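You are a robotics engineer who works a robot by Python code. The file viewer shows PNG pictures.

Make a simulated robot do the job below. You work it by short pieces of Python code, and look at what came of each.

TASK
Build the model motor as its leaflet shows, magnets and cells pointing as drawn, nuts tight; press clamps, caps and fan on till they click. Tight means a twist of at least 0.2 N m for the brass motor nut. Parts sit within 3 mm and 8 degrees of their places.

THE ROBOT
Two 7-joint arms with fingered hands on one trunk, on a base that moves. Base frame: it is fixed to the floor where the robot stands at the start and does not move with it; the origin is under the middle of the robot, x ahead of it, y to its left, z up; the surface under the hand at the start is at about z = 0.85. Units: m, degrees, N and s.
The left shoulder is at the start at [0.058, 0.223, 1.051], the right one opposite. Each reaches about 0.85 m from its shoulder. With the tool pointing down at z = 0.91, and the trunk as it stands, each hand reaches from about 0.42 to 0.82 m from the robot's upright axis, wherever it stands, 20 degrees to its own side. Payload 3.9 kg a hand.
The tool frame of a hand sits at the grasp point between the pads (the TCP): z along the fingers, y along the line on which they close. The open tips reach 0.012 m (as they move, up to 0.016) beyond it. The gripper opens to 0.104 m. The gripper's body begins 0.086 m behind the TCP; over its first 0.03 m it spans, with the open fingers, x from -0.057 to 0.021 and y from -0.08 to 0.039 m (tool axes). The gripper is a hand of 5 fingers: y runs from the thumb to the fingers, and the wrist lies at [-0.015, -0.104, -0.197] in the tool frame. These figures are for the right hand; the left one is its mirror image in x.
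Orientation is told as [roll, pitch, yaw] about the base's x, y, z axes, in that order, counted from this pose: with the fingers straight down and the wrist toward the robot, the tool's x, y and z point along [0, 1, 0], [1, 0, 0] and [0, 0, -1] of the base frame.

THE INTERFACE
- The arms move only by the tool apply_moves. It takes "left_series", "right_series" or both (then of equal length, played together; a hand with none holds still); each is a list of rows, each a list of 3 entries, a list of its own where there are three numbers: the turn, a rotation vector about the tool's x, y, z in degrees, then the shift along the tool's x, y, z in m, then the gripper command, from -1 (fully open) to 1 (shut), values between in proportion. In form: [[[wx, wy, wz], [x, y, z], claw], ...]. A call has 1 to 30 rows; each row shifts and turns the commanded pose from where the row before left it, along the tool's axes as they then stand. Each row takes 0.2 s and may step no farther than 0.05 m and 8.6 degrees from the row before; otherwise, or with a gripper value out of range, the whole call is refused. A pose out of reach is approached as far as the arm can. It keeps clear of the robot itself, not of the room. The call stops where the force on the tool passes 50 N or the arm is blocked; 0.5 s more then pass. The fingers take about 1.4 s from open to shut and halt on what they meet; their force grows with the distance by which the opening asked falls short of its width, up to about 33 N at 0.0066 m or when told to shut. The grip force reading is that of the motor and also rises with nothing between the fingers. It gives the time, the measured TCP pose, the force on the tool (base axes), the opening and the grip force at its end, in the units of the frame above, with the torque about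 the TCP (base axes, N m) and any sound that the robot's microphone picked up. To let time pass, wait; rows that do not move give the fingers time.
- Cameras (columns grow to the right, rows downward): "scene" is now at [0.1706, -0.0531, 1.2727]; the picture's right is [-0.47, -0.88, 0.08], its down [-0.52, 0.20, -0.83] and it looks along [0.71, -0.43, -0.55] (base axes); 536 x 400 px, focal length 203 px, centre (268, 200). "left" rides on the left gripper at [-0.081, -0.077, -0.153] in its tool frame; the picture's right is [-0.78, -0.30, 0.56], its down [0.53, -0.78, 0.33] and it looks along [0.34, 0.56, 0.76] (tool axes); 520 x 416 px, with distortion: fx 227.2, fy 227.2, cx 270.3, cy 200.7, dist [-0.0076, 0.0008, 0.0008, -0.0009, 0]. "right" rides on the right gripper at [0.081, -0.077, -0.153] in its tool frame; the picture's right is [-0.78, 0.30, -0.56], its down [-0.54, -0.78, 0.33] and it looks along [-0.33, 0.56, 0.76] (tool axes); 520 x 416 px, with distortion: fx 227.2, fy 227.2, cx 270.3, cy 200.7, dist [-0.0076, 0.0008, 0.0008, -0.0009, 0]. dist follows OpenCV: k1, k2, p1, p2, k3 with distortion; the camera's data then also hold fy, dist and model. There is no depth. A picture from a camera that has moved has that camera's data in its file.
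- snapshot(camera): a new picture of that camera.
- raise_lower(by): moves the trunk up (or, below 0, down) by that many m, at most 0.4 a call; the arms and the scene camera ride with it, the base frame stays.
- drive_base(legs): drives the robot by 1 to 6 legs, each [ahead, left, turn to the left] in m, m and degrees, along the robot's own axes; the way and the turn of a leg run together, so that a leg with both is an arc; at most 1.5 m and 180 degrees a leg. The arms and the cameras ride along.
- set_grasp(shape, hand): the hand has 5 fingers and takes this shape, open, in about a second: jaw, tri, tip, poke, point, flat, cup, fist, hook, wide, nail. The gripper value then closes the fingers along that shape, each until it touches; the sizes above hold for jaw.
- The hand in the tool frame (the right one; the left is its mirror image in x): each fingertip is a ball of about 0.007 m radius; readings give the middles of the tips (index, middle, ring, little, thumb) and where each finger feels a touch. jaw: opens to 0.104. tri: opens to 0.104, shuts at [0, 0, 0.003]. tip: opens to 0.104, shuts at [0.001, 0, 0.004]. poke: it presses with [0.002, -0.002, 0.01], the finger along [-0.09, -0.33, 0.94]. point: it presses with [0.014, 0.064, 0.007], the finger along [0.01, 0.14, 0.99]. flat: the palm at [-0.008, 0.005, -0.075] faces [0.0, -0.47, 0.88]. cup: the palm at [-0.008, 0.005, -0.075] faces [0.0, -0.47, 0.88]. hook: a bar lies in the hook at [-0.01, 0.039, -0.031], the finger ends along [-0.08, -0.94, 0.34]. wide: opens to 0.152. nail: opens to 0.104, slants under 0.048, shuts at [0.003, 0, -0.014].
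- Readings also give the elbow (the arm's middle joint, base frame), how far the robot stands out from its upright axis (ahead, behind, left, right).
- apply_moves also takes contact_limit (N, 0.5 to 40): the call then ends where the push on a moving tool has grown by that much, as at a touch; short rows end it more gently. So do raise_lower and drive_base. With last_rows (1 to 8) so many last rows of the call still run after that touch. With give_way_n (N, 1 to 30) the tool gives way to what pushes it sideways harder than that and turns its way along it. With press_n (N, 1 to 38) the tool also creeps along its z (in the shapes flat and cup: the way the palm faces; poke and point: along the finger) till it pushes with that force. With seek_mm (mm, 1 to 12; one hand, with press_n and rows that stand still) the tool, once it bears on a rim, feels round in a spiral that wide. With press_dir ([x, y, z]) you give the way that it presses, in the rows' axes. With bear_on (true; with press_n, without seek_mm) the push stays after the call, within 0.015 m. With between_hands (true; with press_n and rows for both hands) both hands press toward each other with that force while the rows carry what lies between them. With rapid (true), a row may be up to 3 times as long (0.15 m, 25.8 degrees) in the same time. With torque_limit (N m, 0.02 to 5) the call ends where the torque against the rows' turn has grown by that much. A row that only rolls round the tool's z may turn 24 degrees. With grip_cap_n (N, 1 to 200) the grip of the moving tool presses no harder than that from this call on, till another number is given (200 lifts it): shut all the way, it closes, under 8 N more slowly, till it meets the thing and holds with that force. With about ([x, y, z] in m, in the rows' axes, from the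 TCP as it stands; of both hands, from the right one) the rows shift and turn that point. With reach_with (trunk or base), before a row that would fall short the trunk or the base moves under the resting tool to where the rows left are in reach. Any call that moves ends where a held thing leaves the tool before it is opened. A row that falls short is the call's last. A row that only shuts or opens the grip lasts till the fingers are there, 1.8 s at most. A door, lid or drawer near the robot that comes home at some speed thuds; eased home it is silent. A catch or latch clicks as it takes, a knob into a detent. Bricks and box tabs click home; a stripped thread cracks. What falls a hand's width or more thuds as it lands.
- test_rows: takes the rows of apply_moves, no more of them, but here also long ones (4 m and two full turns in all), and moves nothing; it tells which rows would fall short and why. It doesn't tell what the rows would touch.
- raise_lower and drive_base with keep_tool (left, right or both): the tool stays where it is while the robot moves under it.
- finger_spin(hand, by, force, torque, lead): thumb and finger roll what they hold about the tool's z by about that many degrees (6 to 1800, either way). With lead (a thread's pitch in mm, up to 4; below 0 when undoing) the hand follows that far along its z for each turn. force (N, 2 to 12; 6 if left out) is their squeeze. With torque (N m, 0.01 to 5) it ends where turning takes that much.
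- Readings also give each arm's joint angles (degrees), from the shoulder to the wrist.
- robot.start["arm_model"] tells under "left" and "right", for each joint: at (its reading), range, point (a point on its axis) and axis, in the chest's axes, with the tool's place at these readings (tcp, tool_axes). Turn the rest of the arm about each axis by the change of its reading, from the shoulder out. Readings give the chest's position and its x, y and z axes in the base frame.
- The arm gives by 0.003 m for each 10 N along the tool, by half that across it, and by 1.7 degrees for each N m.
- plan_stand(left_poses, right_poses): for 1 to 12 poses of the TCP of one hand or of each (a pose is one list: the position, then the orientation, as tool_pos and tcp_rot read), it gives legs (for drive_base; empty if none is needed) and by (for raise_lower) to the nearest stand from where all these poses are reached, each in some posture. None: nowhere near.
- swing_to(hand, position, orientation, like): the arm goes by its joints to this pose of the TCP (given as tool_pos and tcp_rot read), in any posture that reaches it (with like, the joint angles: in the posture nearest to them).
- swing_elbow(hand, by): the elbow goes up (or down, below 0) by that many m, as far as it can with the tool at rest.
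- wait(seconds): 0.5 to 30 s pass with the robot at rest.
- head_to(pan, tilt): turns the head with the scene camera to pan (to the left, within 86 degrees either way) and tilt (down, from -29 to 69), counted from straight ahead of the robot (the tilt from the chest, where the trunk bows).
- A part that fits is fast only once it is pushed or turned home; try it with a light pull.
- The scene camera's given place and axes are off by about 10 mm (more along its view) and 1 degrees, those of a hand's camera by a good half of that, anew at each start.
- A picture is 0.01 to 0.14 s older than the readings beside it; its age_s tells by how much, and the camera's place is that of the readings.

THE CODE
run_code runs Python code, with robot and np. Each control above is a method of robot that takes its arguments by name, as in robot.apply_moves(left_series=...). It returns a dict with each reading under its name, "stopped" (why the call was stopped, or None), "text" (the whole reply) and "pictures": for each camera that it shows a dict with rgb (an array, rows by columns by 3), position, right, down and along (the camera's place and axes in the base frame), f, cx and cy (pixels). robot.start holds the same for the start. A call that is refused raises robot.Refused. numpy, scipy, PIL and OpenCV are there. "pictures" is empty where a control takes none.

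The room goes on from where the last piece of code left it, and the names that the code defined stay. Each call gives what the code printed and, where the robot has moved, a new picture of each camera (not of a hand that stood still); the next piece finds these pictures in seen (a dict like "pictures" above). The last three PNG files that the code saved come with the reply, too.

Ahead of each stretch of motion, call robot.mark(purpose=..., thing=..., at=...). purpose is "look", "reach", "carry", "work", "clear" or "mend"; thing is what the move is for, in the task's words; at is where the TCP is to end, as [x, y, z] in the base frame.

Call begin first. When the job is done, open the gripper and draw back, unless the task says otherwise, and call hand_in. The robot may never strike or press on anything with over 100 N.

Request:
begin()

```text
The code runs in /workdir/runs/start0.
clock: 0.0
left_tool_pos: [0.491, -0.0272, 1.0881]
left_tcp_rot: [0.1, 0.1, 0.0]
left_ft_force: [-0.1, 0.7, 1.6]
left_wrist_torque: [-0.01, -0.02, 0.01]
left_finger_gap: 0.1036
left_gripper_force: 0.0
left_shape: jaw
left_fingertips: [[-0.0064, 0.0587, 0.0026], [0.0117, 0.059, 0.0044], [0.0283, 0.0602, 0.0], [0.0433, 0.0567, -0.0187], [0.0006, -0.0583, 0.0018]]
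left_joint angles: [111.5, 7.5, -59.6, 92.2, 63.5, -115.2, 71.9]
left_elbow: [0.3763, 0.2483, 1.1299]
right_tool_pos: [0.3056, -0.4117, 1.1698]
right_tcp_rot: [0.1, 0.1, 0.0]
right_ft_force: [-1.1, 0.1, 0.1]
right_wrist_torque: [-0.03, -0.01, -0.02]
right_finger_gap: 0.1039
right_gripper_force: 0.0
right_shape: jaw
right_fingertips: [[0.006, 0.0579, 0.0034], [-0.0103, 0.0592, 0.0041], [-0.0284, 0.0588, 0.0005], [-0.0425, 0.0571, -0.0188], [0.0003, -0.0595, 0.0017]]
right_joint angles: [38.8, 107.0, 26.6, 108.1, 112.1, -101.4, 25.4]
right_elbow: [0.0219, -0.5337, 1.1522]
trunk travel left (down, up): [-0.175, 0.216]
robot x, y, heading: [0.0037, 0.0001, 0.1]
stands out: [0.567, 0.424, 0.314, 0.609]
chest position: [0.0193, -0.0022, 1.0574]
chest axes: [[0.9859, 0.0003, -0.1674], [0.0, 1.0, 0.0021], [0.1674, -0.002, 0.9859]]
head pan, tilt: [-28.5, 25.0]
at 0 s; pictures: scene, right, left
```

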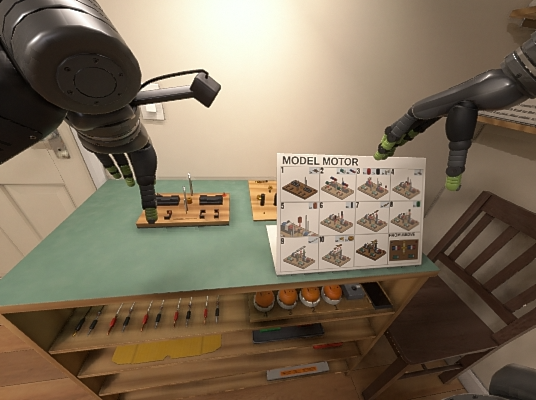

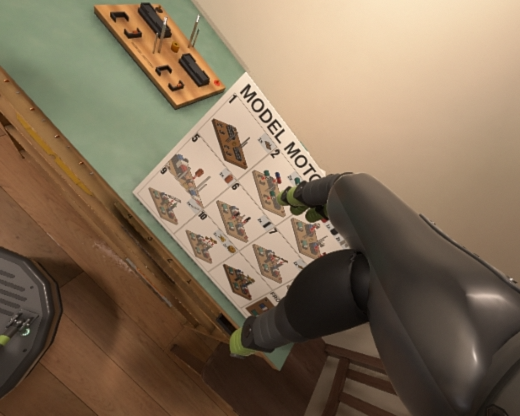

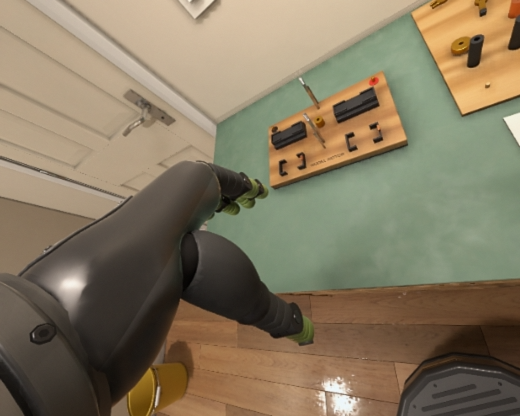

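```python
import cv2, json
from PIL import Image
S=robot.start
print(S.keys())
for k,v in S['pictures'].items():
    print(k,{a:(b if a!='rgb' else b.shape) for a,b in v.items()})
def save(img,name,box=None,k=1):
    im=Image.fromarray(np.asarray(img).astype(np.uint8))
    if box: im=im.crop(box)
    if k!=1: im=im.resize((int(im.width*k),int(im.height*k)),Image.LANCZOS)
    im.save(name)
save(S['pictures']['scene']['rgb'],'a.png',(260,145,440,285),7)
save(S['pictures']['right']['rgb'],'b.png',(120,60,360,330),5)
print(S['arm_model'])
print([m for m in dir(robot) if not m.startswith('_')])
```

```text
dict_keys(['stopped', 'text', 'clock', 'left_tool_pos', 'left_tcp_rot', 'left_ft_force', 'left_wrist_torque', 'left_finger_gap', 'left_gripper_force', 'left_shape', 'left_fingertips', 'left_joint angles', 'left_elbow', 'right_tool_pos', 'right_tcp_rot', 'right_ft_force', 'right_wrist_torque', 'right_finger_gap', 'right_gripper_force', 'right_shape', 'right_fingertips', 'right_joint angles', 'right_elbow', 'trunk travel left (down, up)', 'robot x, y, heading', 'stands out', 'chest position', 'chest axes', 'head pan, tilt', 'pictures', 'arm_model'])
scene {'position': array([ 0.1706, -0.0531,  1.2727]), 'right': array([-0.4701, -0.8792,  0.078 ]), 'down': array([-0.5176,  0.203 , -0.8312]), 'along': array([ 0.7149, -0.4311, -0.5505]), 'f': 203.2, 'cx': 268.0, 'cy': 200.0, 'age_s': 0.056, 'rgb': (400, 536, 3)}
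right {'position': array([ 0.2305, -0.3301,  1.3233]), 'right': array([ 0.2959, -0.7776,  0.5547]), 'down': array([-0.778 , -0.5332, -0.3323]), 'along': array([ 0.5542, -0.3334, -0.7628]), 'f': 227.2, 'cx': 270.3, 'cy': 200.7, 'fy': 227.2, 'dist': array([-0.0076,  0.0008,  0.0008, -0.0009,  0.    ]), 'model': 'radial', 'age_s': 0.032, 'rgb': (416, 520, 3)}
left {'position': array([ 0.4141, -0.109 ,  1.2409]), 'right': array([-0.2967, -0.7758, -0.5568]), 'down': array([-0.7769,  0.5353, -0.3317]), 'along': array([ 0.5554,  0.3341, -0.7615]), 'f': 227.2, 'cx': 270.3, 'cy': 200.7, 'fy': 227.2, 'dist': array([-0.0076,  0.0008,  0.0008, -0.0009,  0.    ]), 'model': 'radial', 'age_s': 0.042, 'rgb': (416, 520, 3)}
{'left': {'at': [111.55, 7.49, -59.63, 92.15, 63.52, -115.17, 71.93], 'range': [[-66.0, 170.0], [-23.0, 147.0], [-147.0, 147.0], [2.0, 144.0], [-164.0, 164.0], [-115.0, 115.0], [-172.0, 172.0]], 'point': [[0.039, 0.1557, 0.0002], [0.039, 0.2252, 0.0], [0.1296, 0.2381, 0.0359], [0.3394, 0.251, 0.1298], [0.3465, 0.1699, 0.1858], [0.3226, -0.0067, 0.2884], [0.3626, -0.0068, 0.2506]], 'axis': [[-0.0003, -1.0, 0.002], [-0.3681, 0.002, 0.9298], [-0.9219, -0.1309, -0.3647], [0.3787, -0.5029, -0.7769], [0.1163, 0.8587, -0.4991], [-0.6529, -0.3126, -0.6899], [-0.7268, 0.0023, 0.6868]], 'slides': [False, False, False, False, False, False, False], 'tcp': [0.4586, -0.0223, 0.1114], 'tool_axes': [[0.0, 1.0, -0.0034], [0.9859, 0.0006, 0.1671], [0.1671, -0.0034, -0.9859]]}, 'right': {'at': [38.83, 107.0, 26.56, 108.1, 112.11, -101.43, 25.41], 'range': [[-66.0, 170.0], [-23.0, 147.0], [-147.0, 147.0], [2.0, 144.0], [-164.0, 164.0], [-115.0, 115.0], [-172.0, 172.0]], 'point': [[0.0389, -0.1514, 0.0008], [0.0389, -0.2209, 0.0009], [0.0208, -0.3148, 0.0235], [-0.0128, -0.5313, 0.094], [0.0313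, -0.5078, 0.1793], [0.1267, -0.4208, 0.3394], [0.1666, -0.4209, 0.3016]], 'axis': [[-0.0003, -1.0, 0.002], [-0.7785, -0.001, -0.6277], [-0.1839, -0.9558, 0.2296], [-0.8849, 0.2626, 0.3847], [0.4639, 0.4229, 0.7785], [0.2943, -0.9024, 0.3148], [0.7271, -0.0024, -0.6866]], 'slides': [False, False, False, False, False, False, False], 'tcp': [0.2627, -0.4064, 0.1623], 'tool_axes': [[0.0004, 1.0, -0.0031], [0.9859, 0.0001, 0.1675], [0.1675, -0.0031, -0.9859]]}}
['Refused', 'start']
at 0 s; pictures: a.png, b.png
```

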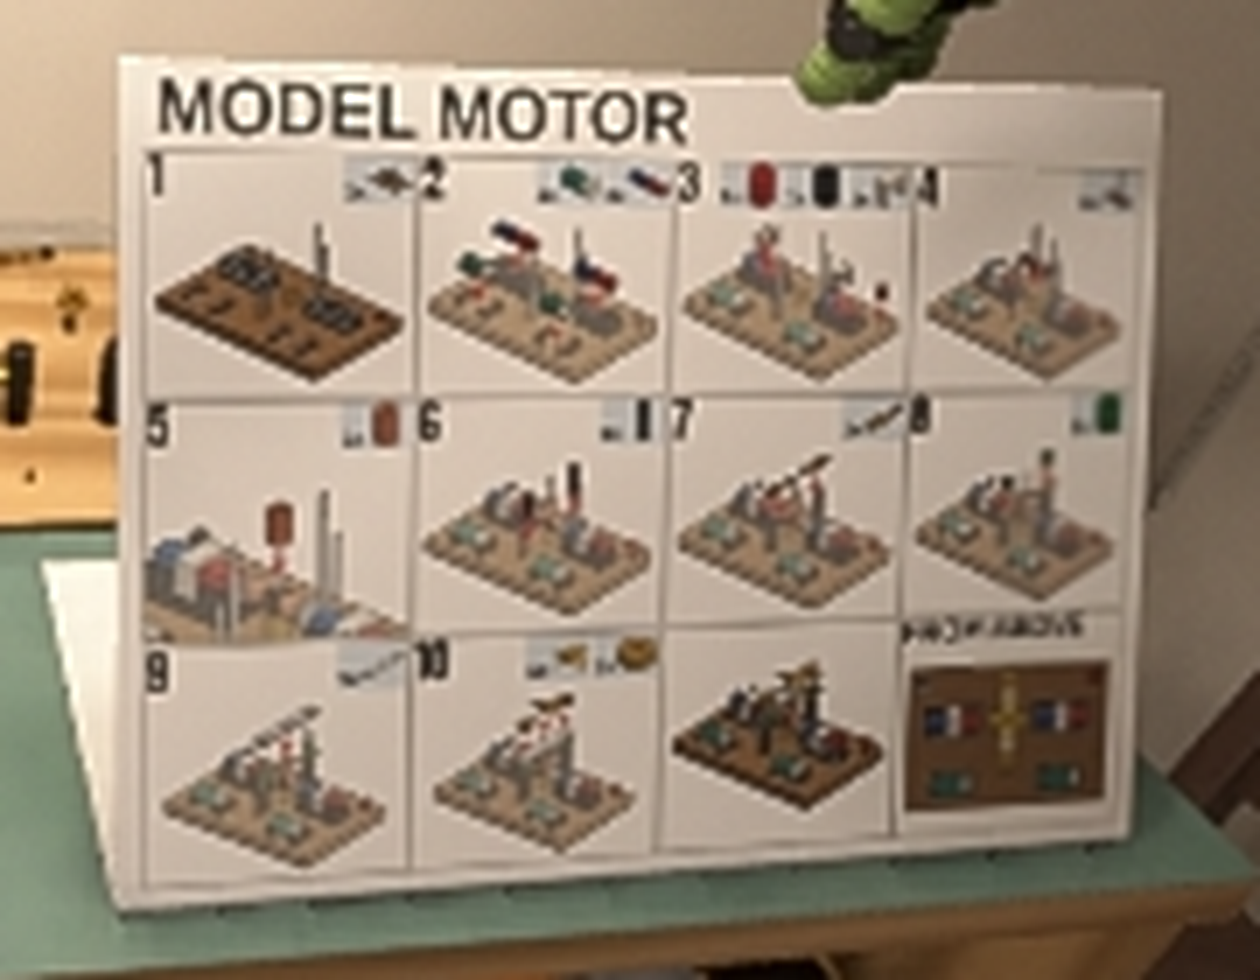

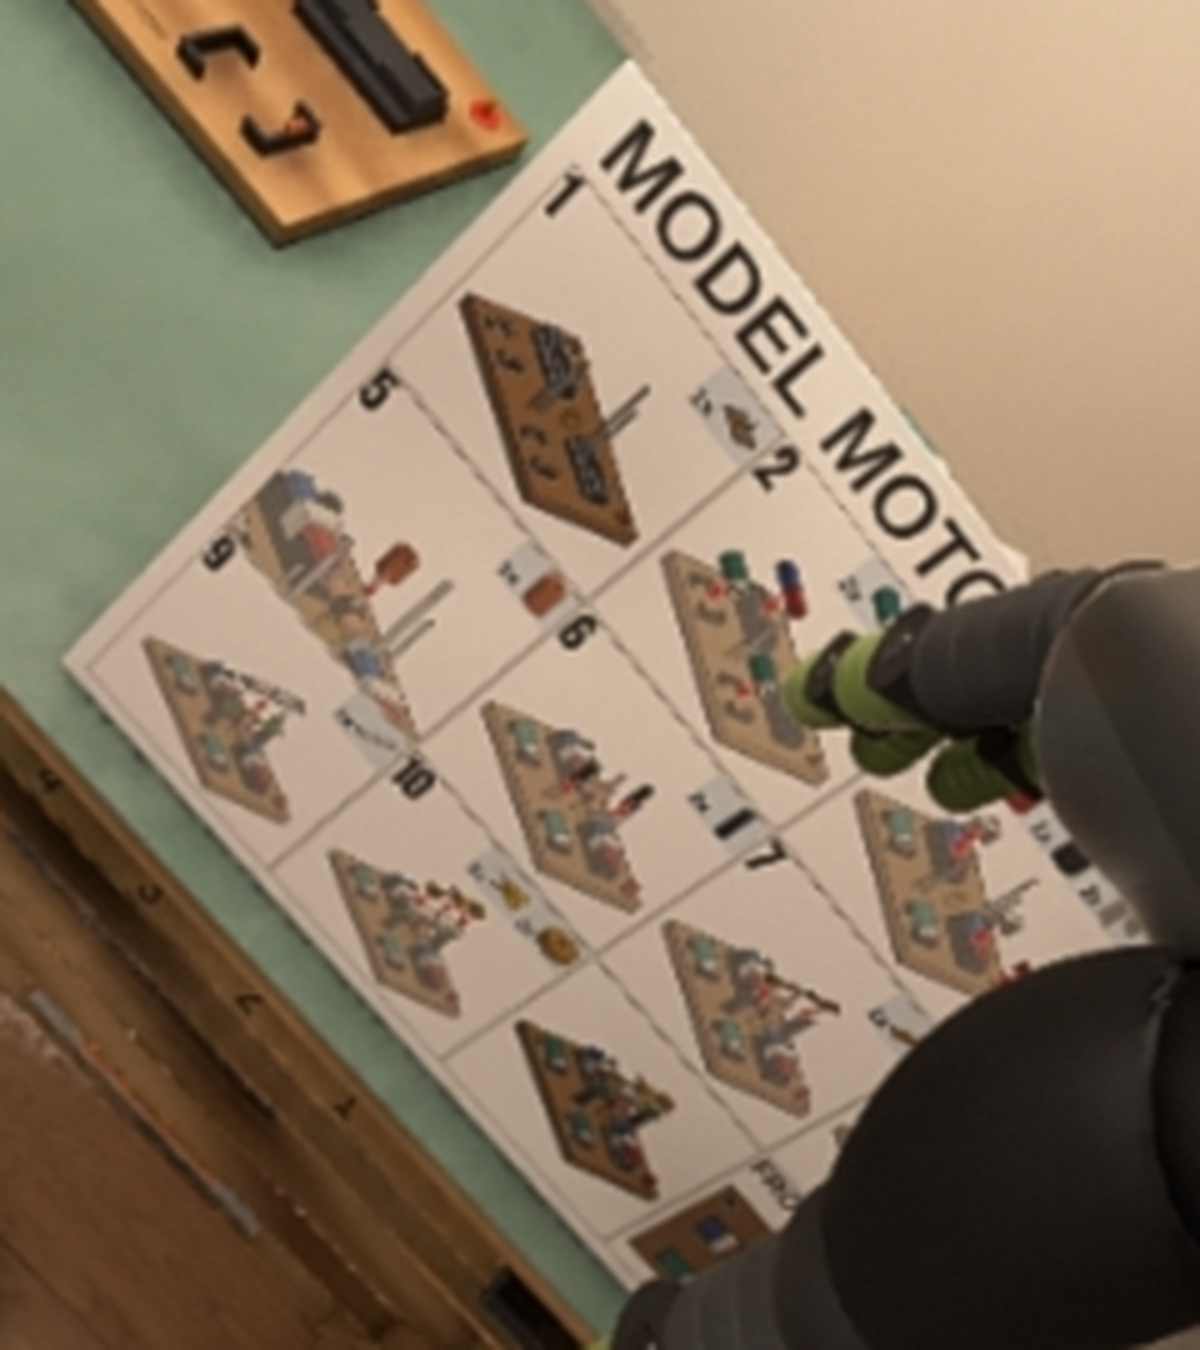

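```python
from scipy.spatial.transform import Rotation as Rot
np.set_printoptions(precision=4,suppress=True,linewidth=160)
def ray(c,u,v):
    if 'dist' in c and c['dist'] is not None:
        K=np.array([[c['f'],0,c['cx']],[0,c.get('fy',c['f']),c['cy']],[0,0,1]])
        p=cv2.undistortPoints(np.array([[[u,v]]],float),K,np.array(c['dist'],float))[0,0]
    else: p=((u-c['cx'])/c['f'],(v-c['cy'])/c['f'])
    d=np.array(c['right'])*p[0]+np.array(c['down'])*p[1]+np.array(c['along'])
    return np.array(c['position'],float),d/np.linalg.norm(d)
def onz(c,u,v,z):
    o,d=ray(c,u,v); return o+d*(z-o[2])/d[2]
def proj(c,P):
    P=np.atleast_2d(np.array(P,float))-c['position']
    x=P@c['right'];y=P@c['down'];z=P@c['along']
    x=x/z;y=y/z
    if c.get('dist') is not None:
        k1,k2,p1,p2,k3=c['dist']; r2=x*x+y*y; s=1+k1*r2+k2*r2*r2+k3*r2**3
        x,y=x*s+2*p1*x*y+p2*(r2+2*x*x), y*s+p1*(r2+2*y*y)+2*p2*x*y
    return np.stack([x*c['f']+c['cx'],y*c.get('fy',c['f'])+c['cy']],-1)
def tri(obs):
    A=np.zeros((3,3));b=np.zeros(3)
    for c,u,v in obs:
        o,d=ray(c,u,v);M=np.eye(3)-np.outer(d,d);A+=M;b+=M@o
    P=np.linalg.solve(A,b)
    return P,[np.round(proj(c,P)[0]-[u,v],1).tolist() for c,u,v in obs]
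P0=S['pictures']
sc,ri,le=P0['scene'],P0['right'],P0['left']
print('leaflet TL',tri([(sc,277.2,153),(ri,246,72)]))
print('leaflet BL',tri([(sc,276.5,275),(ri,132.5,192)]))
print('base corner near-right',tri([(sc,229,222),(ri,176,106),(le,407,141)]))
print('base far right',tri([(sc,229,194),(ri,225,88),(le,383,72)]))
print('base near left',tri([(sc,137,222),(ri,67,6),(le,272,184)]))
for n,u,v in [('BR',421.5,264),('BL',276.5,275),('tabFL',0,305),('tabFR',439,272),('tab back',107,180),('parts FL',251,218),('parts BL',248,180),('stand back',266,225)]:
    print(n,onz(sc,u,v,0.85))
save(sc['rgb'],'a.png',(100,140,320,280),5)
save(le['rgb'],'b.png',(250,0,520,210),5)
```

```text
leaflet TL (array([ 0.5762, -0.3112,  1.0961]), [[-0.0, -0.1], [-0.0, 0.2]])
leaflet BL (array([ 0.4203, -0.2556,  0.8351]), [[2.1, 2.6], [1.2, -3.8]])
base corner near-right (array([ 0.6402, -0.2112,  0.8579]), [[2.3, 0.4], [-1.6, -0.3], [-3.7, -1.2]])
base far right (array([ 0.8127, -0.2704,  0.8495]), [[1.8, -0.4], [-1.5, 1.0], [-3.7, -0.4]])
base near left (array([0.6618, 0.0236, 0.9146]), [[2.3, 1.3], [8.5, -6.9], [1.1, 9.8]])
BR [ 0.281  -0.6318  0.85  ]
BL [ 0.4201 -0.2476  0.85  ]
tabFL [0.5873 0.2722 0.85  ]
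tabFR [ 0.2443 -0.6492  0.85  ]
tab back [1.0776 0.1425 0.85  ]
parts FL [ 0.6454 -0.2807  0.85  ]
parts BL [ 0.8912 -0.3766  0.85  ]
stand back [ 0.5948 -0.3102  0.85  ]
at 0 s; pictures: a.png, b.png
```

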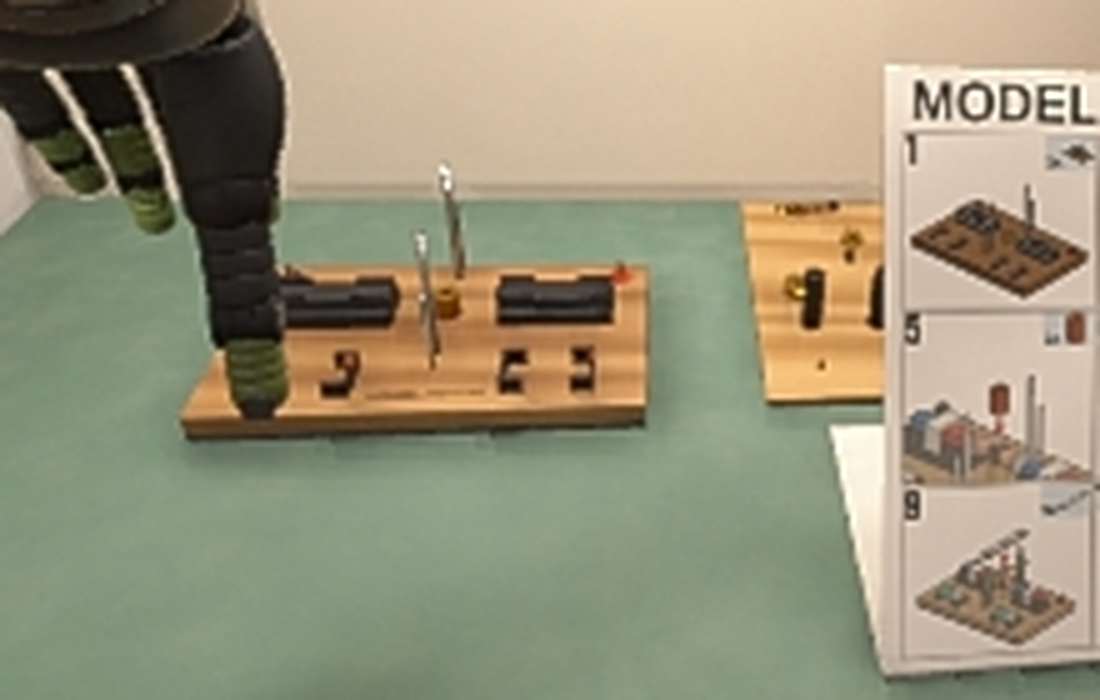

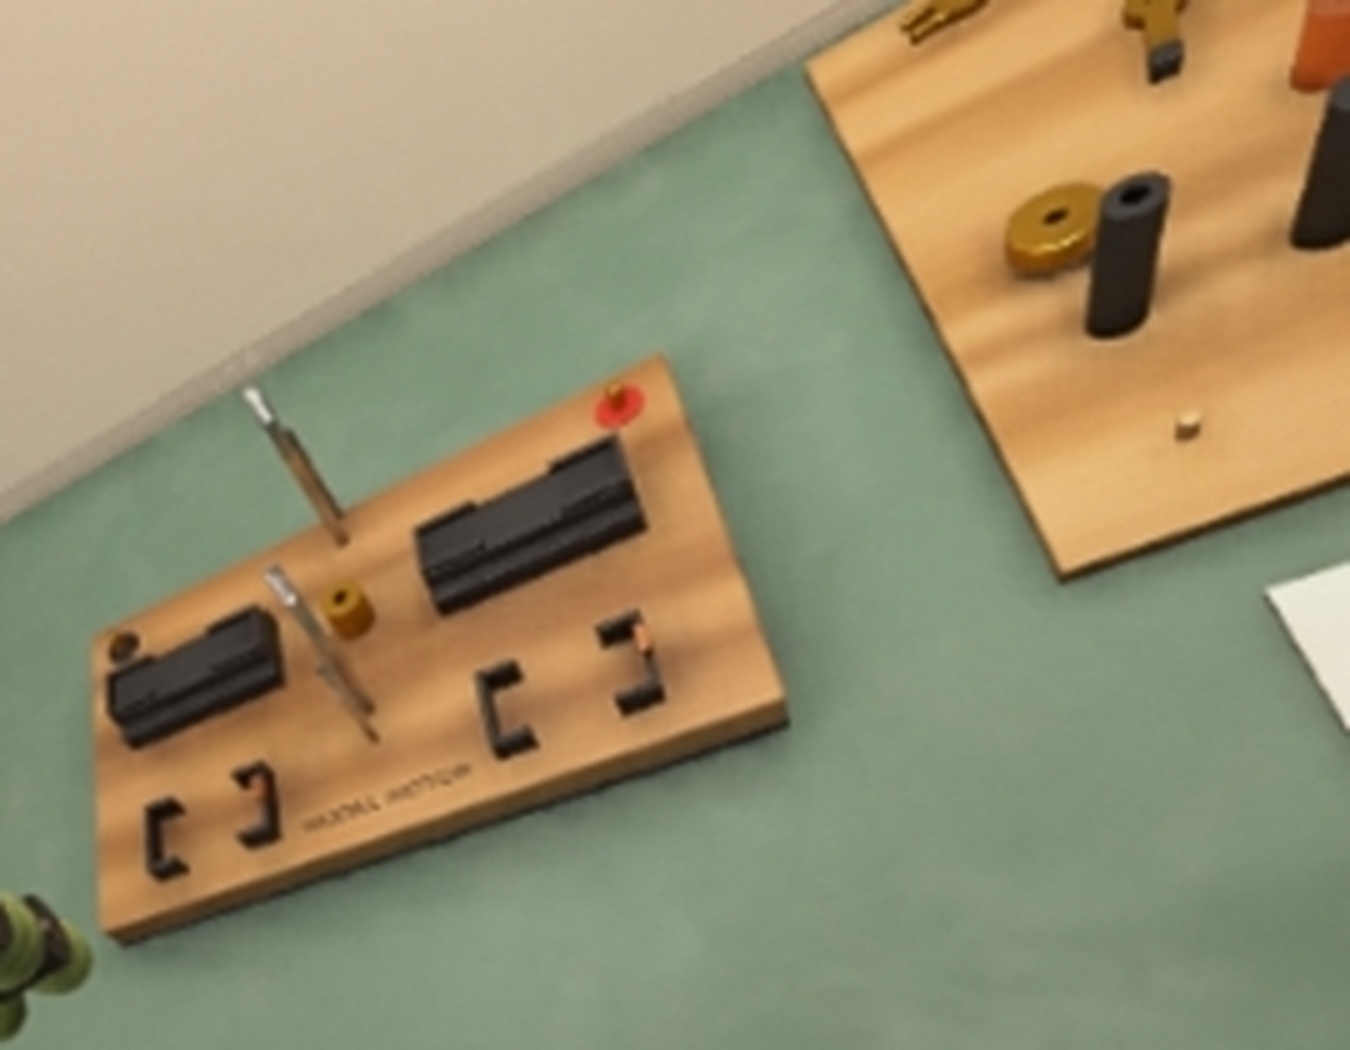

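```python
import time, pickle
from scipy.spatial.transform import Slerp
from scipy.optimize import least_squares, minimize
R0=np.array([[0,1,0],[1,0,0],[0,0,-1.]])
def Rof(rpy): return Rot.from_euler('xyz',rpy,degrees=True).as_matrix()@R0
def rpyof(R): return Rot.from_matrix(R@R0.T).as_euler('xyz',degrees=True)
ST={'last':S}
LOG=[]
def pose(h,r=None):
    r=r or ST['last']; return np.array(r[h+'_tool_pos'],float),Rof(r[h+'_tcp_rot'])
SHOTS={}
def keep(name,cam,r=None,pic=None):
    r=r or ST['last']
    c=dict(pic if pic is not None else r['pictures'][cam]); c['cam']=cam
    if cam!='scene': c['p'],c['R']=pose(cam,r); c['tips']=r[cam+'_fingertips']; c['q']=r[cam+'_joint angles']
    c['base']=r['robot x, y, heading']
    SHOTS[name]=c; return c
for k in ['scene','left','right']: keep('s_'+k,k,S)
for h in ['left','right']:
    c=SHOTS['s_'+h]
    print(h,c['R'].T@(c['position']-c['p']),c['R'].T@c['right'],c['R'].T@c['down'],c['R'].T@c['along'])
# table frame
th=np.radians(-20.4); V=np.array([np.cos(th),np.sin(th),0]); U=np.array([np.sin(th),-np.cos(th),0]); Z=np.array([0,0,1.])
def W(u,v,z): return U*u+V*v+Z*z
def T(p): p=np.array(p); return np.array([p@U,p@V,p[2]])
# leaflet corners by PnP in scene camera
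obj=np.array([[0,0,0],[0.42,0,0],[0.42,0.297,0],[0,0.297,0]],float)
pix=np.array([[260+120/7,145+57/7],[260+1161/7,145+92/7],[260+1130/7,145+835/7],[260+117/7,145+910/7]])-0.5
def res(x):
    R=Rot.from_rotvec(x[:3]).as_matrix(); P=obj@R.T+x[3:6]
    return (proj(sc,P)-pix).ravel()
e1=U; e2=-(V*np.sin(.6)+Z*np.cos(.6)); Rl=np.stack([e1,e2,np.cross(e1,e2)],1)
s=least_squares(res,np.r_[Rot.from_matrix(Rl).as_rotvec(),0.576,-0.311,1.096])
Rl=Rot.from_rotvec(s.x[:3]).as_matrix(); pl=s.x[3:]
print(s.fun,[T(p) for p in obj@Rl.T+pl])
for u,v in [(410,375),(440,357),(480,353),(400,400)]: print('base',onz(le,u,v,0.2),onz(le,u,v,0.3))
for u,v in [(60,300),(55,280),(25,255),(58,340)]: print('baseR',onz(ri,u,v,0.2),onz(ri,u,v,0.3))
```

```text
left [-0.0815 -0.0772 -0.1528] [-0.7768 -0.2957  0.556 ] [ 0.5347 -0.7763  0.334 ] [0.3328 0.5567 0.7611]
right [ 0.0819 -0.0754 -0.1532] [-0.7766  0.2949 -0.5566] [-0.5338 -0.7774  0.3327] [-0.3347  0.5555  0.7612]
[-0.0229 -0.0264  0.0241  0.1456  0.0577 -0.1487 -0.048   0.0264] [array([0.0868, 0.6363, 1.1014]), array([0.5067, 0.6444, 1.0949]), array([0.5057, 0.4922, 0.8398]), array([0.0858, 0.4842, 0.8463])]
base [0.24   0.0944 0.2   ] [0.2568 0.0748 0.3   ]
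base [ 0.2622 -0.0203  0.2   ] [ 0.2768 -0.0289  0.3   ]
base [ 0.2438 -0.1283  0.2   ] [ 0.2602 -0.1265  0.3   ]
base [0.1861 0.1633 0.2   ] [0.208  0.1372 0.3   ]
baseR [ 0.1818 -0.2075  0.2   ] [ 0.1861 -0.2184  0.3   ]
baseR [ 0.231  -0.1547  0.2   ] [ 0.2309 -0.1703  0.3   ]
baseR [ 0.267  -0.0325  0.2   ] [ 0.2638 -0.059   0.3   ]
baseR [ 0.0777 -0.2786  0.2   ] [ 0.0913 -0.2832  0.3   ]
at 0 s; pictures: none, as the robot has not moved
```

```python
CAMT={}
CAMT['right']=dict(t=np.array([0.081,-0.077,-0.153]),M=np.array([[-0.7768,0.2953,-0.5563],[-0.5342,-0.7769,0.3333],[-0.3338,0.5561,0.7612]]))
CAMT['left']=dict(t=np.array([-0.081,-0.077,-0.153]),M=CAMT['right']['M']*np.array([[1,-1,-1],[-1,1,1],[-1,1,1]]))
def camat(h,p,R):
    c=dict(P0[h]); c.pop('rgb'); m=CAMT[h]
    c['position']=p+R@m['t']; c['right'],c['down'],c['along']=(R@m['M'].T).T; return c
mask=np.zeros((416,520),np.uint8)
cv2.fillPoly(mask,[np.array([[272,190],[335,165],[400,185],[520,240],[520,416],[370,416],[340,335],[280,345],[235,365],[222,335],[275,275],[300,245],[285,222]])],1)
HB=np.array([[x,y,z] for x in (-0.058,0.024) for y in (-0.068,0.074) for z in (-0.129,0.011)])
HP=np.array([[0.006,0.059,0.003],[-0.011,0.059,0.004],[-0.028,0.06,0],[-0.043,0.057,-0.019],[0,-0.06,0.002],[-0.05,0.07,-0.06],[0.02,0.07,-0.06],[0.081,-0.077,-0.153]])
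nl=-Rl[:,2]; print(nl)
pan=[(i,j) for j in range(3) for i in range(4)]
def panelpts(i,j):
    return np.array([[0.012+0.099*(i+a),0.035+0.085*(j+b),0] for a,b in [(0.05,0.05),(0.95,0.05),(0.95,0.95),(0.05,0.95),(.5,.5)]])@Rl.T+pl
def score(p,R):
    c=camat('right',p,R); out=[]
    for i,j in pan:
        q=proj(c,panelpts(i,j))
        if (q<2).any() or (q[:,0]>517).any() or (q[:,1]>413).any() or mask[q[:,1].astype(int),q[:,0].astype(int)].any(): out.append(0); continue
        J=np.stack([(q[1]-q[0]+q[2]-q[3])/2/89,(q[3]-q[0]+q[2]-q[1])/2/76.5])
        sv=np.linalg.svd(J)[1]; out.append((sv[1]**2*sv[0])**(1/3))
    return np.array(out)
rng=np.random.default_rng(0); C=[]
for k in range(14000):
    rpy=[rng.uniform(-25,25),rng.uniform(-25,25),rng.uniform(-45,15)]; R=Rof(rpy)
    p=pl+Rl@np.array([rng.uniform(0.1,0.6),rng.uniform(0.05,0.4),0])
    dmin=(((HP@R.T+p)-pl)@nl).min(); p=p+nl*(0.03-dmin)
    if (HP@R.T+p)[:,2].min()<0.885: continue
    C.append((p,rpy,score(p,R)))
SC=np.array([c[2] for c in C]); print(len(C),SC.max(0))
best=None
for trial in range(30):
    idx=list(rng.integers(len(C),size=3))
    for it in range(4):
        for m in range(3):
            oth=SC[[idx[k] for k in range(3) if k!=m]].max(0)
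            val=np.log(np.maximum(SC,oth)+0.05).mean(1); idx[m]=int(val.argmax())
    if best is None or val.max()>best[0]: best=(val.max(),list(idx))
for i in best[1]: print(T(C[i][0]),np.round(C[i][1]),C[i][2].round(2))
```

```text
[-0.8133  0.2765  0.512 ]
9025 [1.558  1.5463 1.618  1.5073 1.4978 1.5919 1.4843 1.5731 1.6349 1.5134 1.4474 1.4653]
[0.3445 0.5075 1.007 ] [  1. -20. -37.] [0.   1.33 0.   0.   0.   1.22 0.   0.   0.   1.1  0.76 0.  ]
[0.2488 0.5242 1.0352] [  4. -23. -37.] [1.27 0.89 0.   0.   1.19 0.84 0.   0.   1.09 0.78 0.   0.  ]
[0.5165 0.4935 0.9763] [ 21. -20. -35.] [0.   0.   1.23 1.04 0.   0.   1.15 0.99 0.   0.   1.07 0.92]
at 0 s; pictures: none, as the robot has not moved
```

```python
GRIP={'left':-1.0,'right':-1.0}
def brief(r,hands=('left','right')):
    print('t',r['clock'],'stopped:',r['stopped'])
    for h in hands:
        p,R=pose(h,r)
        print(' ',h,'uvz',T(p),'xyz',p,'rpy',r[h+'_tcp_rot'],'F',r[h+'_ft_force'],'Tq',r[h+'_wrist_torque'],'gap',r[h+'_finger_gap'],'gf',r[h+'_gripper_force'])
    known=('clock','left_','right_','trunk','robot x','stands','chest','head pan','at ')
    for l in r['text'].split('\n'):
        if l and (not l.startswith(known) or 'touch' in l or 'mean' in l): print('   >',l)
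def upd(r,hands=('left','right'),quiet=False):
    ST['last']=r; LOG.append({k:v for k,v in r.items() if k!='pictures'})
    if not quiet: brief(r,hands)
    return r
def pathposes(p0,R0_,wps,step=0.04,ang=7.5,blend=0.03,n=None):
    P=[np.array(p0,float)]+[np.array(w[0],float) for w in wps]; Rs=[R0_]+[w[1] for w in wps]
    L=[max(np.linalg.norm(P[i+1]-P[i])/step,np.degrees(Rot.from_matrix(Rs[i].T@Rs[i+1]).magnitude())/ang,1e-6) for i in range(len(wps))]
    cs=np.r_[0,np.cumsum(L)]; tot=cs[-1]
    N=n or max(1,int(np.ceil(tot+ (1.5 if tot>1.5 else 0.5 if tot>0.6 else 0))))
    w=np.ones(N)
    if N>=3: w[0]=0.55; w[-1]=0.4
    if N>=6: w[1]=0.9; w[-2]=0.8
    s=np.cumsum(w)/w.sum()*tot
    sl=Slerp(cs,Rot.from_matrix(np.array(Rs))); P=np.array(P)
    return [(np.array([np.interp(x,cs,P[:,k]) for k in range(3)]),sl(min(x,tot)).as_matrix()) for x in s]
def torows(p,R,poses,g):
    rows=[]; gs=g if hasattr(g,'__len__') else [g]*len(poses)
    for (q,Q),gg in zip(poses,gs):
        rows.append([Rot.from_matrix(R.T@Q).as_rotvec(degrees=True).tolist(),(R.T@(q-p)).tolist(),float(gg)]); p,R=q,Q
    return rows
def mkrows(h,wps,g=None,step=0.04,ang=7.5,n=None,start=None):
    p,R=start or pose(h); ps=pathposes(p,R,wps,step,ang,n=n)
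    g0=GRIP[h]; g=g0 if g is None else g
    return torows(p,R,ps,g)
def test(h,wps):
    p,R=pose(h); rows=torows(p,R,wps,GRIP[h])
    r=robot.test_rows(**{h+'_series':rows}); print(r['text'] if isinstance(r,dict) else r); return r
def go(h,wps,g=None,step=0.04,ang=7.5,quiet=False,**kw):
    rows=mkrows(h,wps,g,step,ang)
    if g is not None: GRIP[h]=g
    r=None
    while rows:
        r=robot.apply_moves(**{h+'_series':rows[:30]},**kw); rows=rows[30:]
        if r['stopped']: break
    return upd(r,(h,),quiet)
RL=Rof([4,-21,-36])
L1=W(0.25,0.517,1.035); L2=W(0.36,0.505,1.01); L3=W(0.49,0.505,1.005)
for p in (L1,L2,L3): print((((HP@RL.T+p)-pl)@nl).min(),score(p,RL).round(2))
test('right',[(L1,RL),(L2,RL),(L3,RL)])
```

```text
0.03451320957198626 [1.24 0.88 0.   0.   1.14 0.82 0.   0.   1.04 0.76 0.   0.  ]
0.03469187133920767 [0.   1.31 0.   0.   0.   1.22 0.88 0.   0.   1.11 0.81 0.  ]
0.03529261456653416 [0.   0.   0.   1.03 0.   0.   0.   0.97 0.   0.   0.   0.89]
every row is in reach
right fingertips at the last pose, as now bent (base frame): [[0.351, -0.661, 1.026], [0.342, -0.676, 1.024], [0.331, -0.689, 1.027], [0.315, -0.698, 1.043], [0.259, -0.602, 0.984]]
at 0 s; pictures: scene
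```

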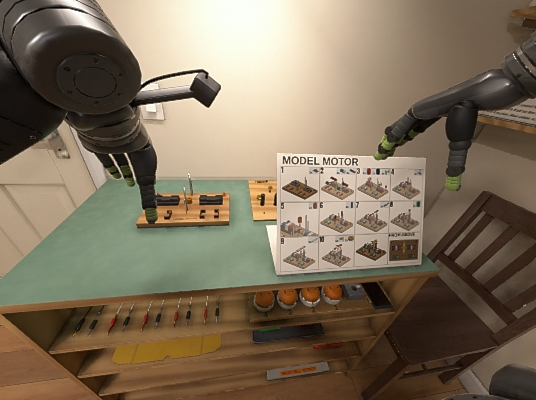

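```python
L1=W(0.265,0.517,1.035)
robot.mark(purpose='look',thing='leaflet',at=L1.tolist())
r=go('right',[(L1,RL)])
print(r['text']); print(r['pictures'].keys())
def snap(name,cam,n=4):
    ims=[]
    for i in range(n):
        s=robot.snapshot(camera=cam); ims.append(s['pictures'][cam]['rgb'].astype(np.float32))
    pic=dict(s['pictures'][cam]); pic['rgb']=np.mean(ims,0)
    rr=s if (cam+'_tool_pos') in s or (cam=='scene' and 'robot x, y, heading' in s) else ST['last']
    return keep(name,cam,rr,pic)
def rect(c,o,e1,e2,w,h,res):
    xs=np.arange(0,w,res);ys=np.arange(0,h,res);X,Y=np.meshgrid(xs,ys)
    P=o+X.reshape(-1,1)*e1+Y.reshape(-1,1)*e2
    q=proj(c,P).astype(np.float32).reshape(len(ys),len(xs),2)
    return np.clip(cv2.remap(np.asarray(c['rgb'],np.float32),q[...,0],q[...,1],cv2.INTER_LANCZOS4),0,255).astype(np.uint8)
c=snap('L1','right')
save(rect(c,pl-0.005*Rl[:,0]+0.02*Rl[:,1],Rl[:,0],Rl[:,1],0.225,0.285,0.0002),'a.png')
```

```text
t 2.6 stopped: None
  right uvz [0.2644 0.516  1.0375] xyz [ 0.3915 -0.4277  1.0375] rpy [4.1, -20.9, -35.7] F [0.0, 0.1, 0.0] Tq [-0.02, 0.0, 0.02] gap 0.1036 gf 0.2
   > right joints allow a turn about the tool's z of: [110.0, -240.0]
clock: 2.6
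left_tool_pos: [0.4907, -0.0269, 1.0882]
left_tcp_rot: [0.2, 0.1, 0.0]
left_ft_force: [-0.3, 0.7, 0.5]
left_wrist_torque: [0.01, -0.02, 0.02]
left_finger_gap: 0.1036
left_gripper_force: 0.2
left_shape: jaw
left_fingertips: [[-0.0064, 0.0587, 0.0026], [0.0117, 0.059, 0.0044], [0.0283, 0.0602, 0.0], [0.0433, 0.0567, -0.0187], [0.0006, -0.0583, 0.0018]]
left_joint angles: [111.7, 7.4, -59.5, 92.1, 63.6, -115.4, 71.9]
left_elbow: [0.376, 0.2503, 1.1275]
right_tool_pos: [0.3915, -0.4277, 1.0375]
right_tcp_rot: [4.1, -20.9, -35.7]
right_ft_force: [0.0, 0.1, 0.0]
right_wrist_torque: [-0.02, 0.0, 0.02]
right_finger_gap: 0.1036
right_gripper_force: 0.2
right_shape: jaw
right_fingertips: [[0.006, 0.0579, 0.0034], [-0.0103, 0.0592, 0.0041], [-0.0284, 0.0588, 0.0005], [-0.0425, 0.0571, -0.0188], [0.0003, -0.0595, 0.0017]]
right_joint angles: [29.1, 78.5, 23.1, 139.3, 55.0, -107.7, 63.3]
right_elbow: [0.0944, -0.5478, 1.0019]
right joints allow a turn about the tool's z of: [110.0, -240.0]
trunk travel left (down, up): [-0.175, 0.216]
robot x, y, heading: [0.0037, 0.0001, 0.1]
stands out: [0.567, 0.424, 0.314, 0.622]
chest position: [0.02, -0.0027, 1.0554]
chest axes: [[0.9856, 0.0003, -0.1689], [0.0, 1.0, 0.0019], [0.1689, -0.0019, 0.9856]]
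head pan, tilt: [-28.5, 25.0]
dict_keys([])
at 3 s; pictures: scene, right, a.png
```

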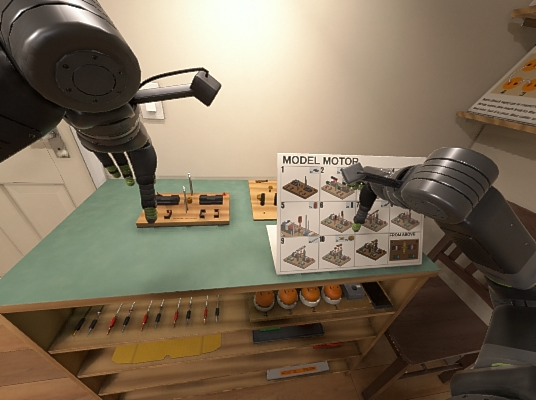

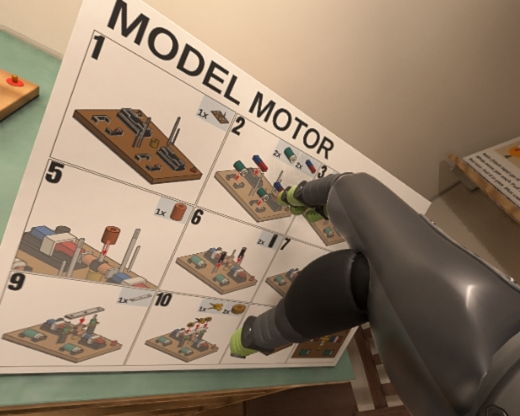

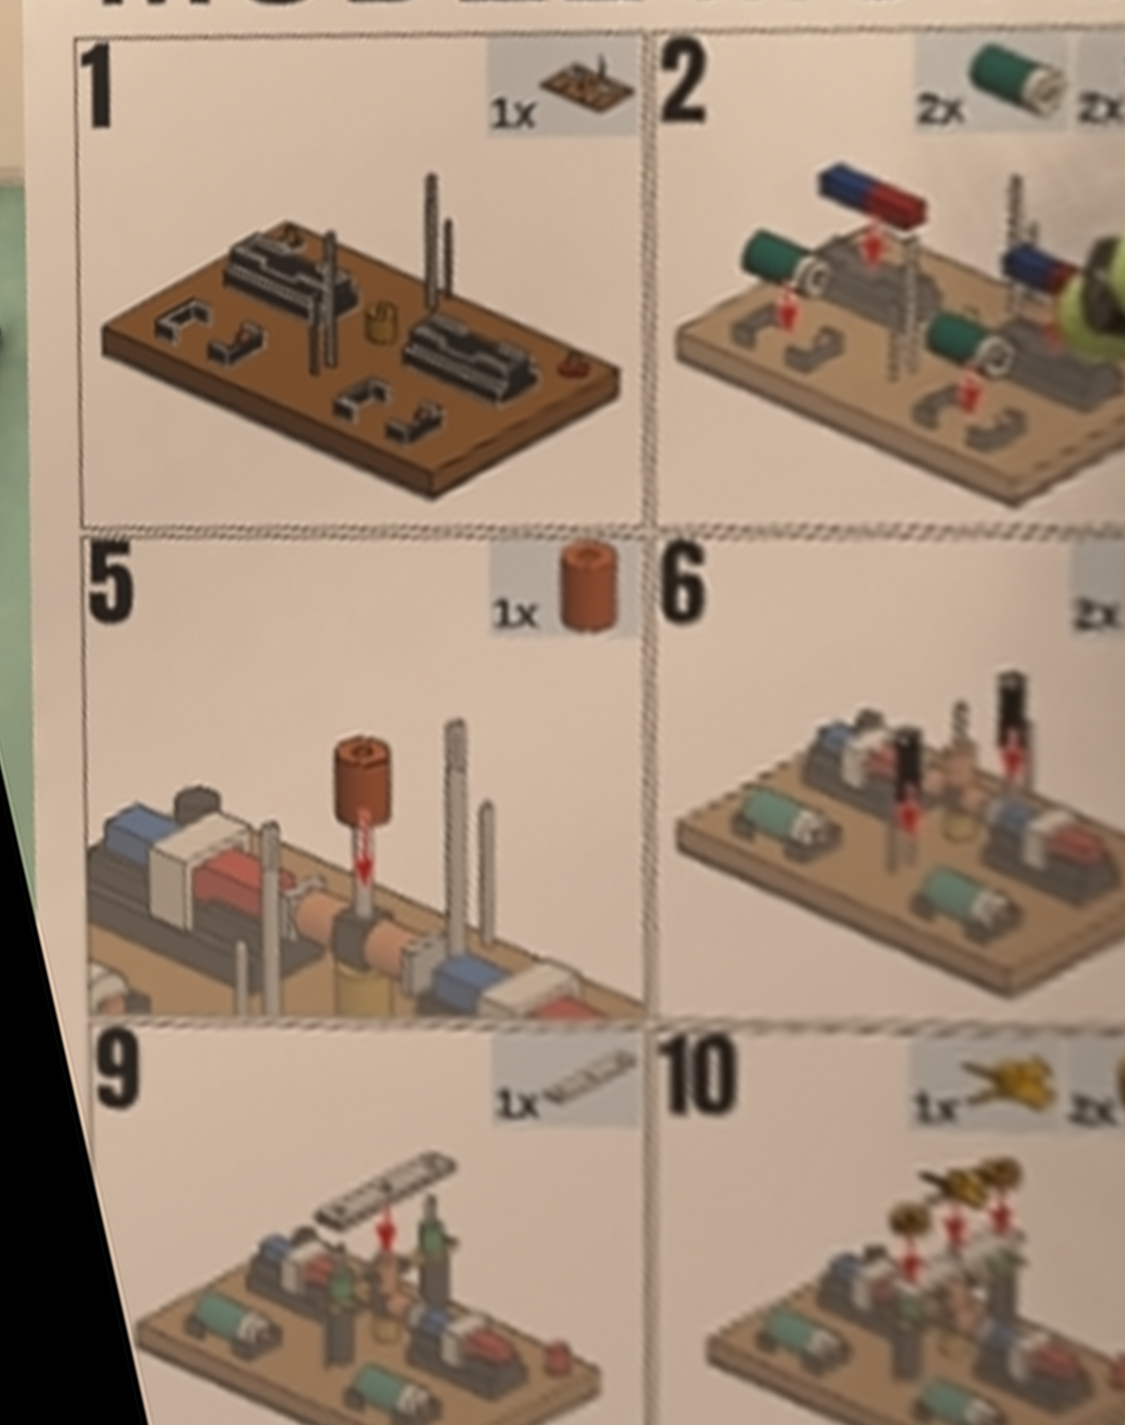

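```python
print(c['position'],c['p'],c['R'].T@(c['position']-c['p']))
def grid(c,name,box,k,step=10,marks=None):
    im=Image.fromarray(np.clip(np.asarray(c['rgb']),0,255).astype(np.uint8)).crop(box)
    im=np.array(im.resize((int(im.width*k),int(im.height*k)),Image.LANCZOS))
    x0,y0,x1,y1=box
    for x in range(int(np.ceil(x0/step))*step,x1,step):
        X=int((x-x0+0.5)*k); cv2.line(im,(X,0),(X,8),(255,255,0),1); cv2.putText(im,str(x),(X-12,20),0,0.38,(255,255,0),1)
    for y in range(int(np.ceil(y0/step))*step,y1,step):
        Y=int((y-y0+0.5)*k); cv2.line(im,(0,Y),(8,Y),(255,255,0),1); cv2.putText(im,str(y),(10,Y+4),0,0.38,(255,255,0),1)
    if marks is not None:
        for q in marks:
            cv2.drawMarker(im,(int(round((q[0]-x0+.5)*k-.5)),int(round((q[1]-y0+.5)*k-.5))),(0,255,255),cv2.MARKER_CROSS,9,1)
    if name: Image.fromarray(im).save(name)
    return im
# homography between views via rectified SIFT
def matchplane(c1,c2,res=0.0006):
    o=pl-0.03*Rl[:,0]-0.03*Rl[:,1]
    a=rect(c1,o,Rl[:,0],Rl[:,1],0.48,0.38,res); b=rect(c2,o,Rl[:,0],Rl[:,1],0.48,0.38,res)
    sf=cv2.SIFT_create(contrastThreshold=0.02)
    ka,da=sf.detectAndCompute(cv2.GaussianBlur(cv2.cvtColor(a,cv2.COLOR_RGB2GRAY),(0,0),1),None); kb,db=sf.detectAndCompute(cv2.GaussianBlur(cv2.cvtColor(b,cv2.COLOR_RGB2GRAY),(0,0),1),None)
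    m=[x for x,y in cv2.BFMatcher().knnMatch(da,db,k=2) if x.distance<0.8*y.distance]
    A=np.array([ka[x.queryIdx].pt for x in m]);B=np.array([kb[x.trainIdx].pt for x in m])
    H,inl=cv2.findHomography(A,B,cv2.RANSAC,2.0); inl=inl.ravel()>0
    f=lambda c,A: proj(c,o+A[:,:1]*res*Rl[:,0]+A[:,1:]*res*Rl[:,1])
    return f(c1,A[inl]),f(c2,B[inl])
for other in ['s_right','s_scene']:
    qa,qb=matchplane(c,SHOTS[other])
    X=[tri([(c,*a),(SHOTS[other],*b)]) for a,b in zip(qa,qb)]
    PP=np.array([x[0] for x in X]); d=(PP-pl)@nl
    print(other,len(PP),d.mean(),d.std(),np.mean([x[1] for x in X],0).round(1).tolist())
    loc=(PP-pl)@Rl; print(np.linalg.lstsq(np.c_[loc[:,:2],np.ones(len(d))],d,rcond=None)[0],loc.min(0),loc.max(0))
```

```text
[ 0.3279 -0.2944  1.1586] [ 0.3915 -0.4277  1.0375] [ 0.0823 -0.0777 -0.1538]
s_right 256 -0.0011111860374349533 0.017867042230030675 [[1.3, -1.1], [-0.9, 0.2]]
[ 0.1811 -0.0512 -0.0163] [-0.0181 -0.0014 -0.0172] [0.2808 0.2988 0.1457]
s_scene 193 0.005348431332683774 0.07969946742544232 [[-6.0, -5.4], [3.0, 1.0]]
[-0.5846  0.1304  0.0588] [-0.017  -0.0066 -0.3432] [0.4023 0.2714 0.4015]
at 3 s; pictures: none, as the robot has not moved
```

```python
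def toleaf(c,q):
    out=[]
    for u,v in q:
        o,d=ray(c,u,v); P=o+d*((pl-o)@nl)/(d@nl); out.append((P-pl)@Rl)
    return np.array(out)
def pnp(c,obj,q,R,p):
    f=lambda x:(proj(c,obj@(Rot.from_rotvec(x[:3]).as_matrix()@R).T+p+x[3:])-q).ravel()
    s=least_squares(f,np.zeros(6),loss='soft_l1'); return Rot.from_rotvec(s.x[:3]).as_matrix()@R,p+s.x[3:],np.sqrt(np.mean(s.fun**2))
for nm in ['L1','s_right']:
    cc=SHOTS[nm]; qa,qb=matchplane(cc,SHOTS['s_scene']); ob=toleaf(sc,qb)
    R_,p_,e=pnp(cc,ob,qa,Rl,pl)
    print(nm,len(qa),e,[T(x) for x in obj@R_.T+p_])
    if nm=='L1': Rl1,pl1=R_,p_; print('clear',(((HP@cc['R'].T+cc['p'])-p_)@(-R_[:,2])).round(3))
for h in ['left','right']:
    cc=SHOTS['s_'+h]; tp=np.array(cc['tips'])@cc['R'].T+cc['p']; print(h,proj(cc,tp).round(1).tolist(),proj(sc,tp).round(1).tolist())
cc=SHOTS['s_right']; tp=np.array(cc['tips'])@cc['R'].T+cc['p']
cl=SHOTS['s_left']; tl=np.array(cl['tips'])@cl['R'].T+cl['p']
a=grid(cc,None,(210,160,350,370),5,marks=proj(cc,tp)); b=grid(cl,None,(195,160,335,370),5,marks=proj(cl,tl))
Image.fromarray(np.hstack([a,b])).save('a.png')
a=grid(SHOTS['s_scene'],None,(90,140,190,240),6,marks=proj(sc,tl)); b=grid(SHOTS['s_scene'],None,(370,110,470,210),6,marks=proj(sc,tp))
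Image.fromarray(np.hstack([a,b])).save('b.png')
```

```text
L1 193 0.5149428161411737 [array([0.0954, 0.6108, 1.1143]), array([0.5154, 0.6121, 1.1152]), array([0.5165, 0.4649, 0.8573]), array([0.0965, 0.4635, 0.8564])]
clear [0.005 0.008 0.013 0.032 0.079 0.057 0.045 0.196]
s_right 273 0.26196603177980826 [array([0.1038, 0.6157, 1.1195]), array([0.5238, 0.6173, 1.1183]), array([0.5236, 0.4693, 0.8608]), array([0.1036, 0.4677, 0.8621])]
left [[257.7, 186.8], [244.9, 197.3], [229.7, 203.8], [205.7, 208.6], [294.4, 318.8]] [[151.3, 179.7], [140.0, 182.1], [128.2, 181.1], [113.9, 173.5], [150.5, 217.9]]
right [[281.8, 189.3], [294.2, 197.6], [309.7, 206.4], [333.8, 209.2], [243.4, 322.7]] [[391.1, 151.6], [395.9, 150.8], [403.2, 148.0], [413.7, 136.9], [475.3, 180.9]]
at 3 s; pictures: a.png, b.png
```

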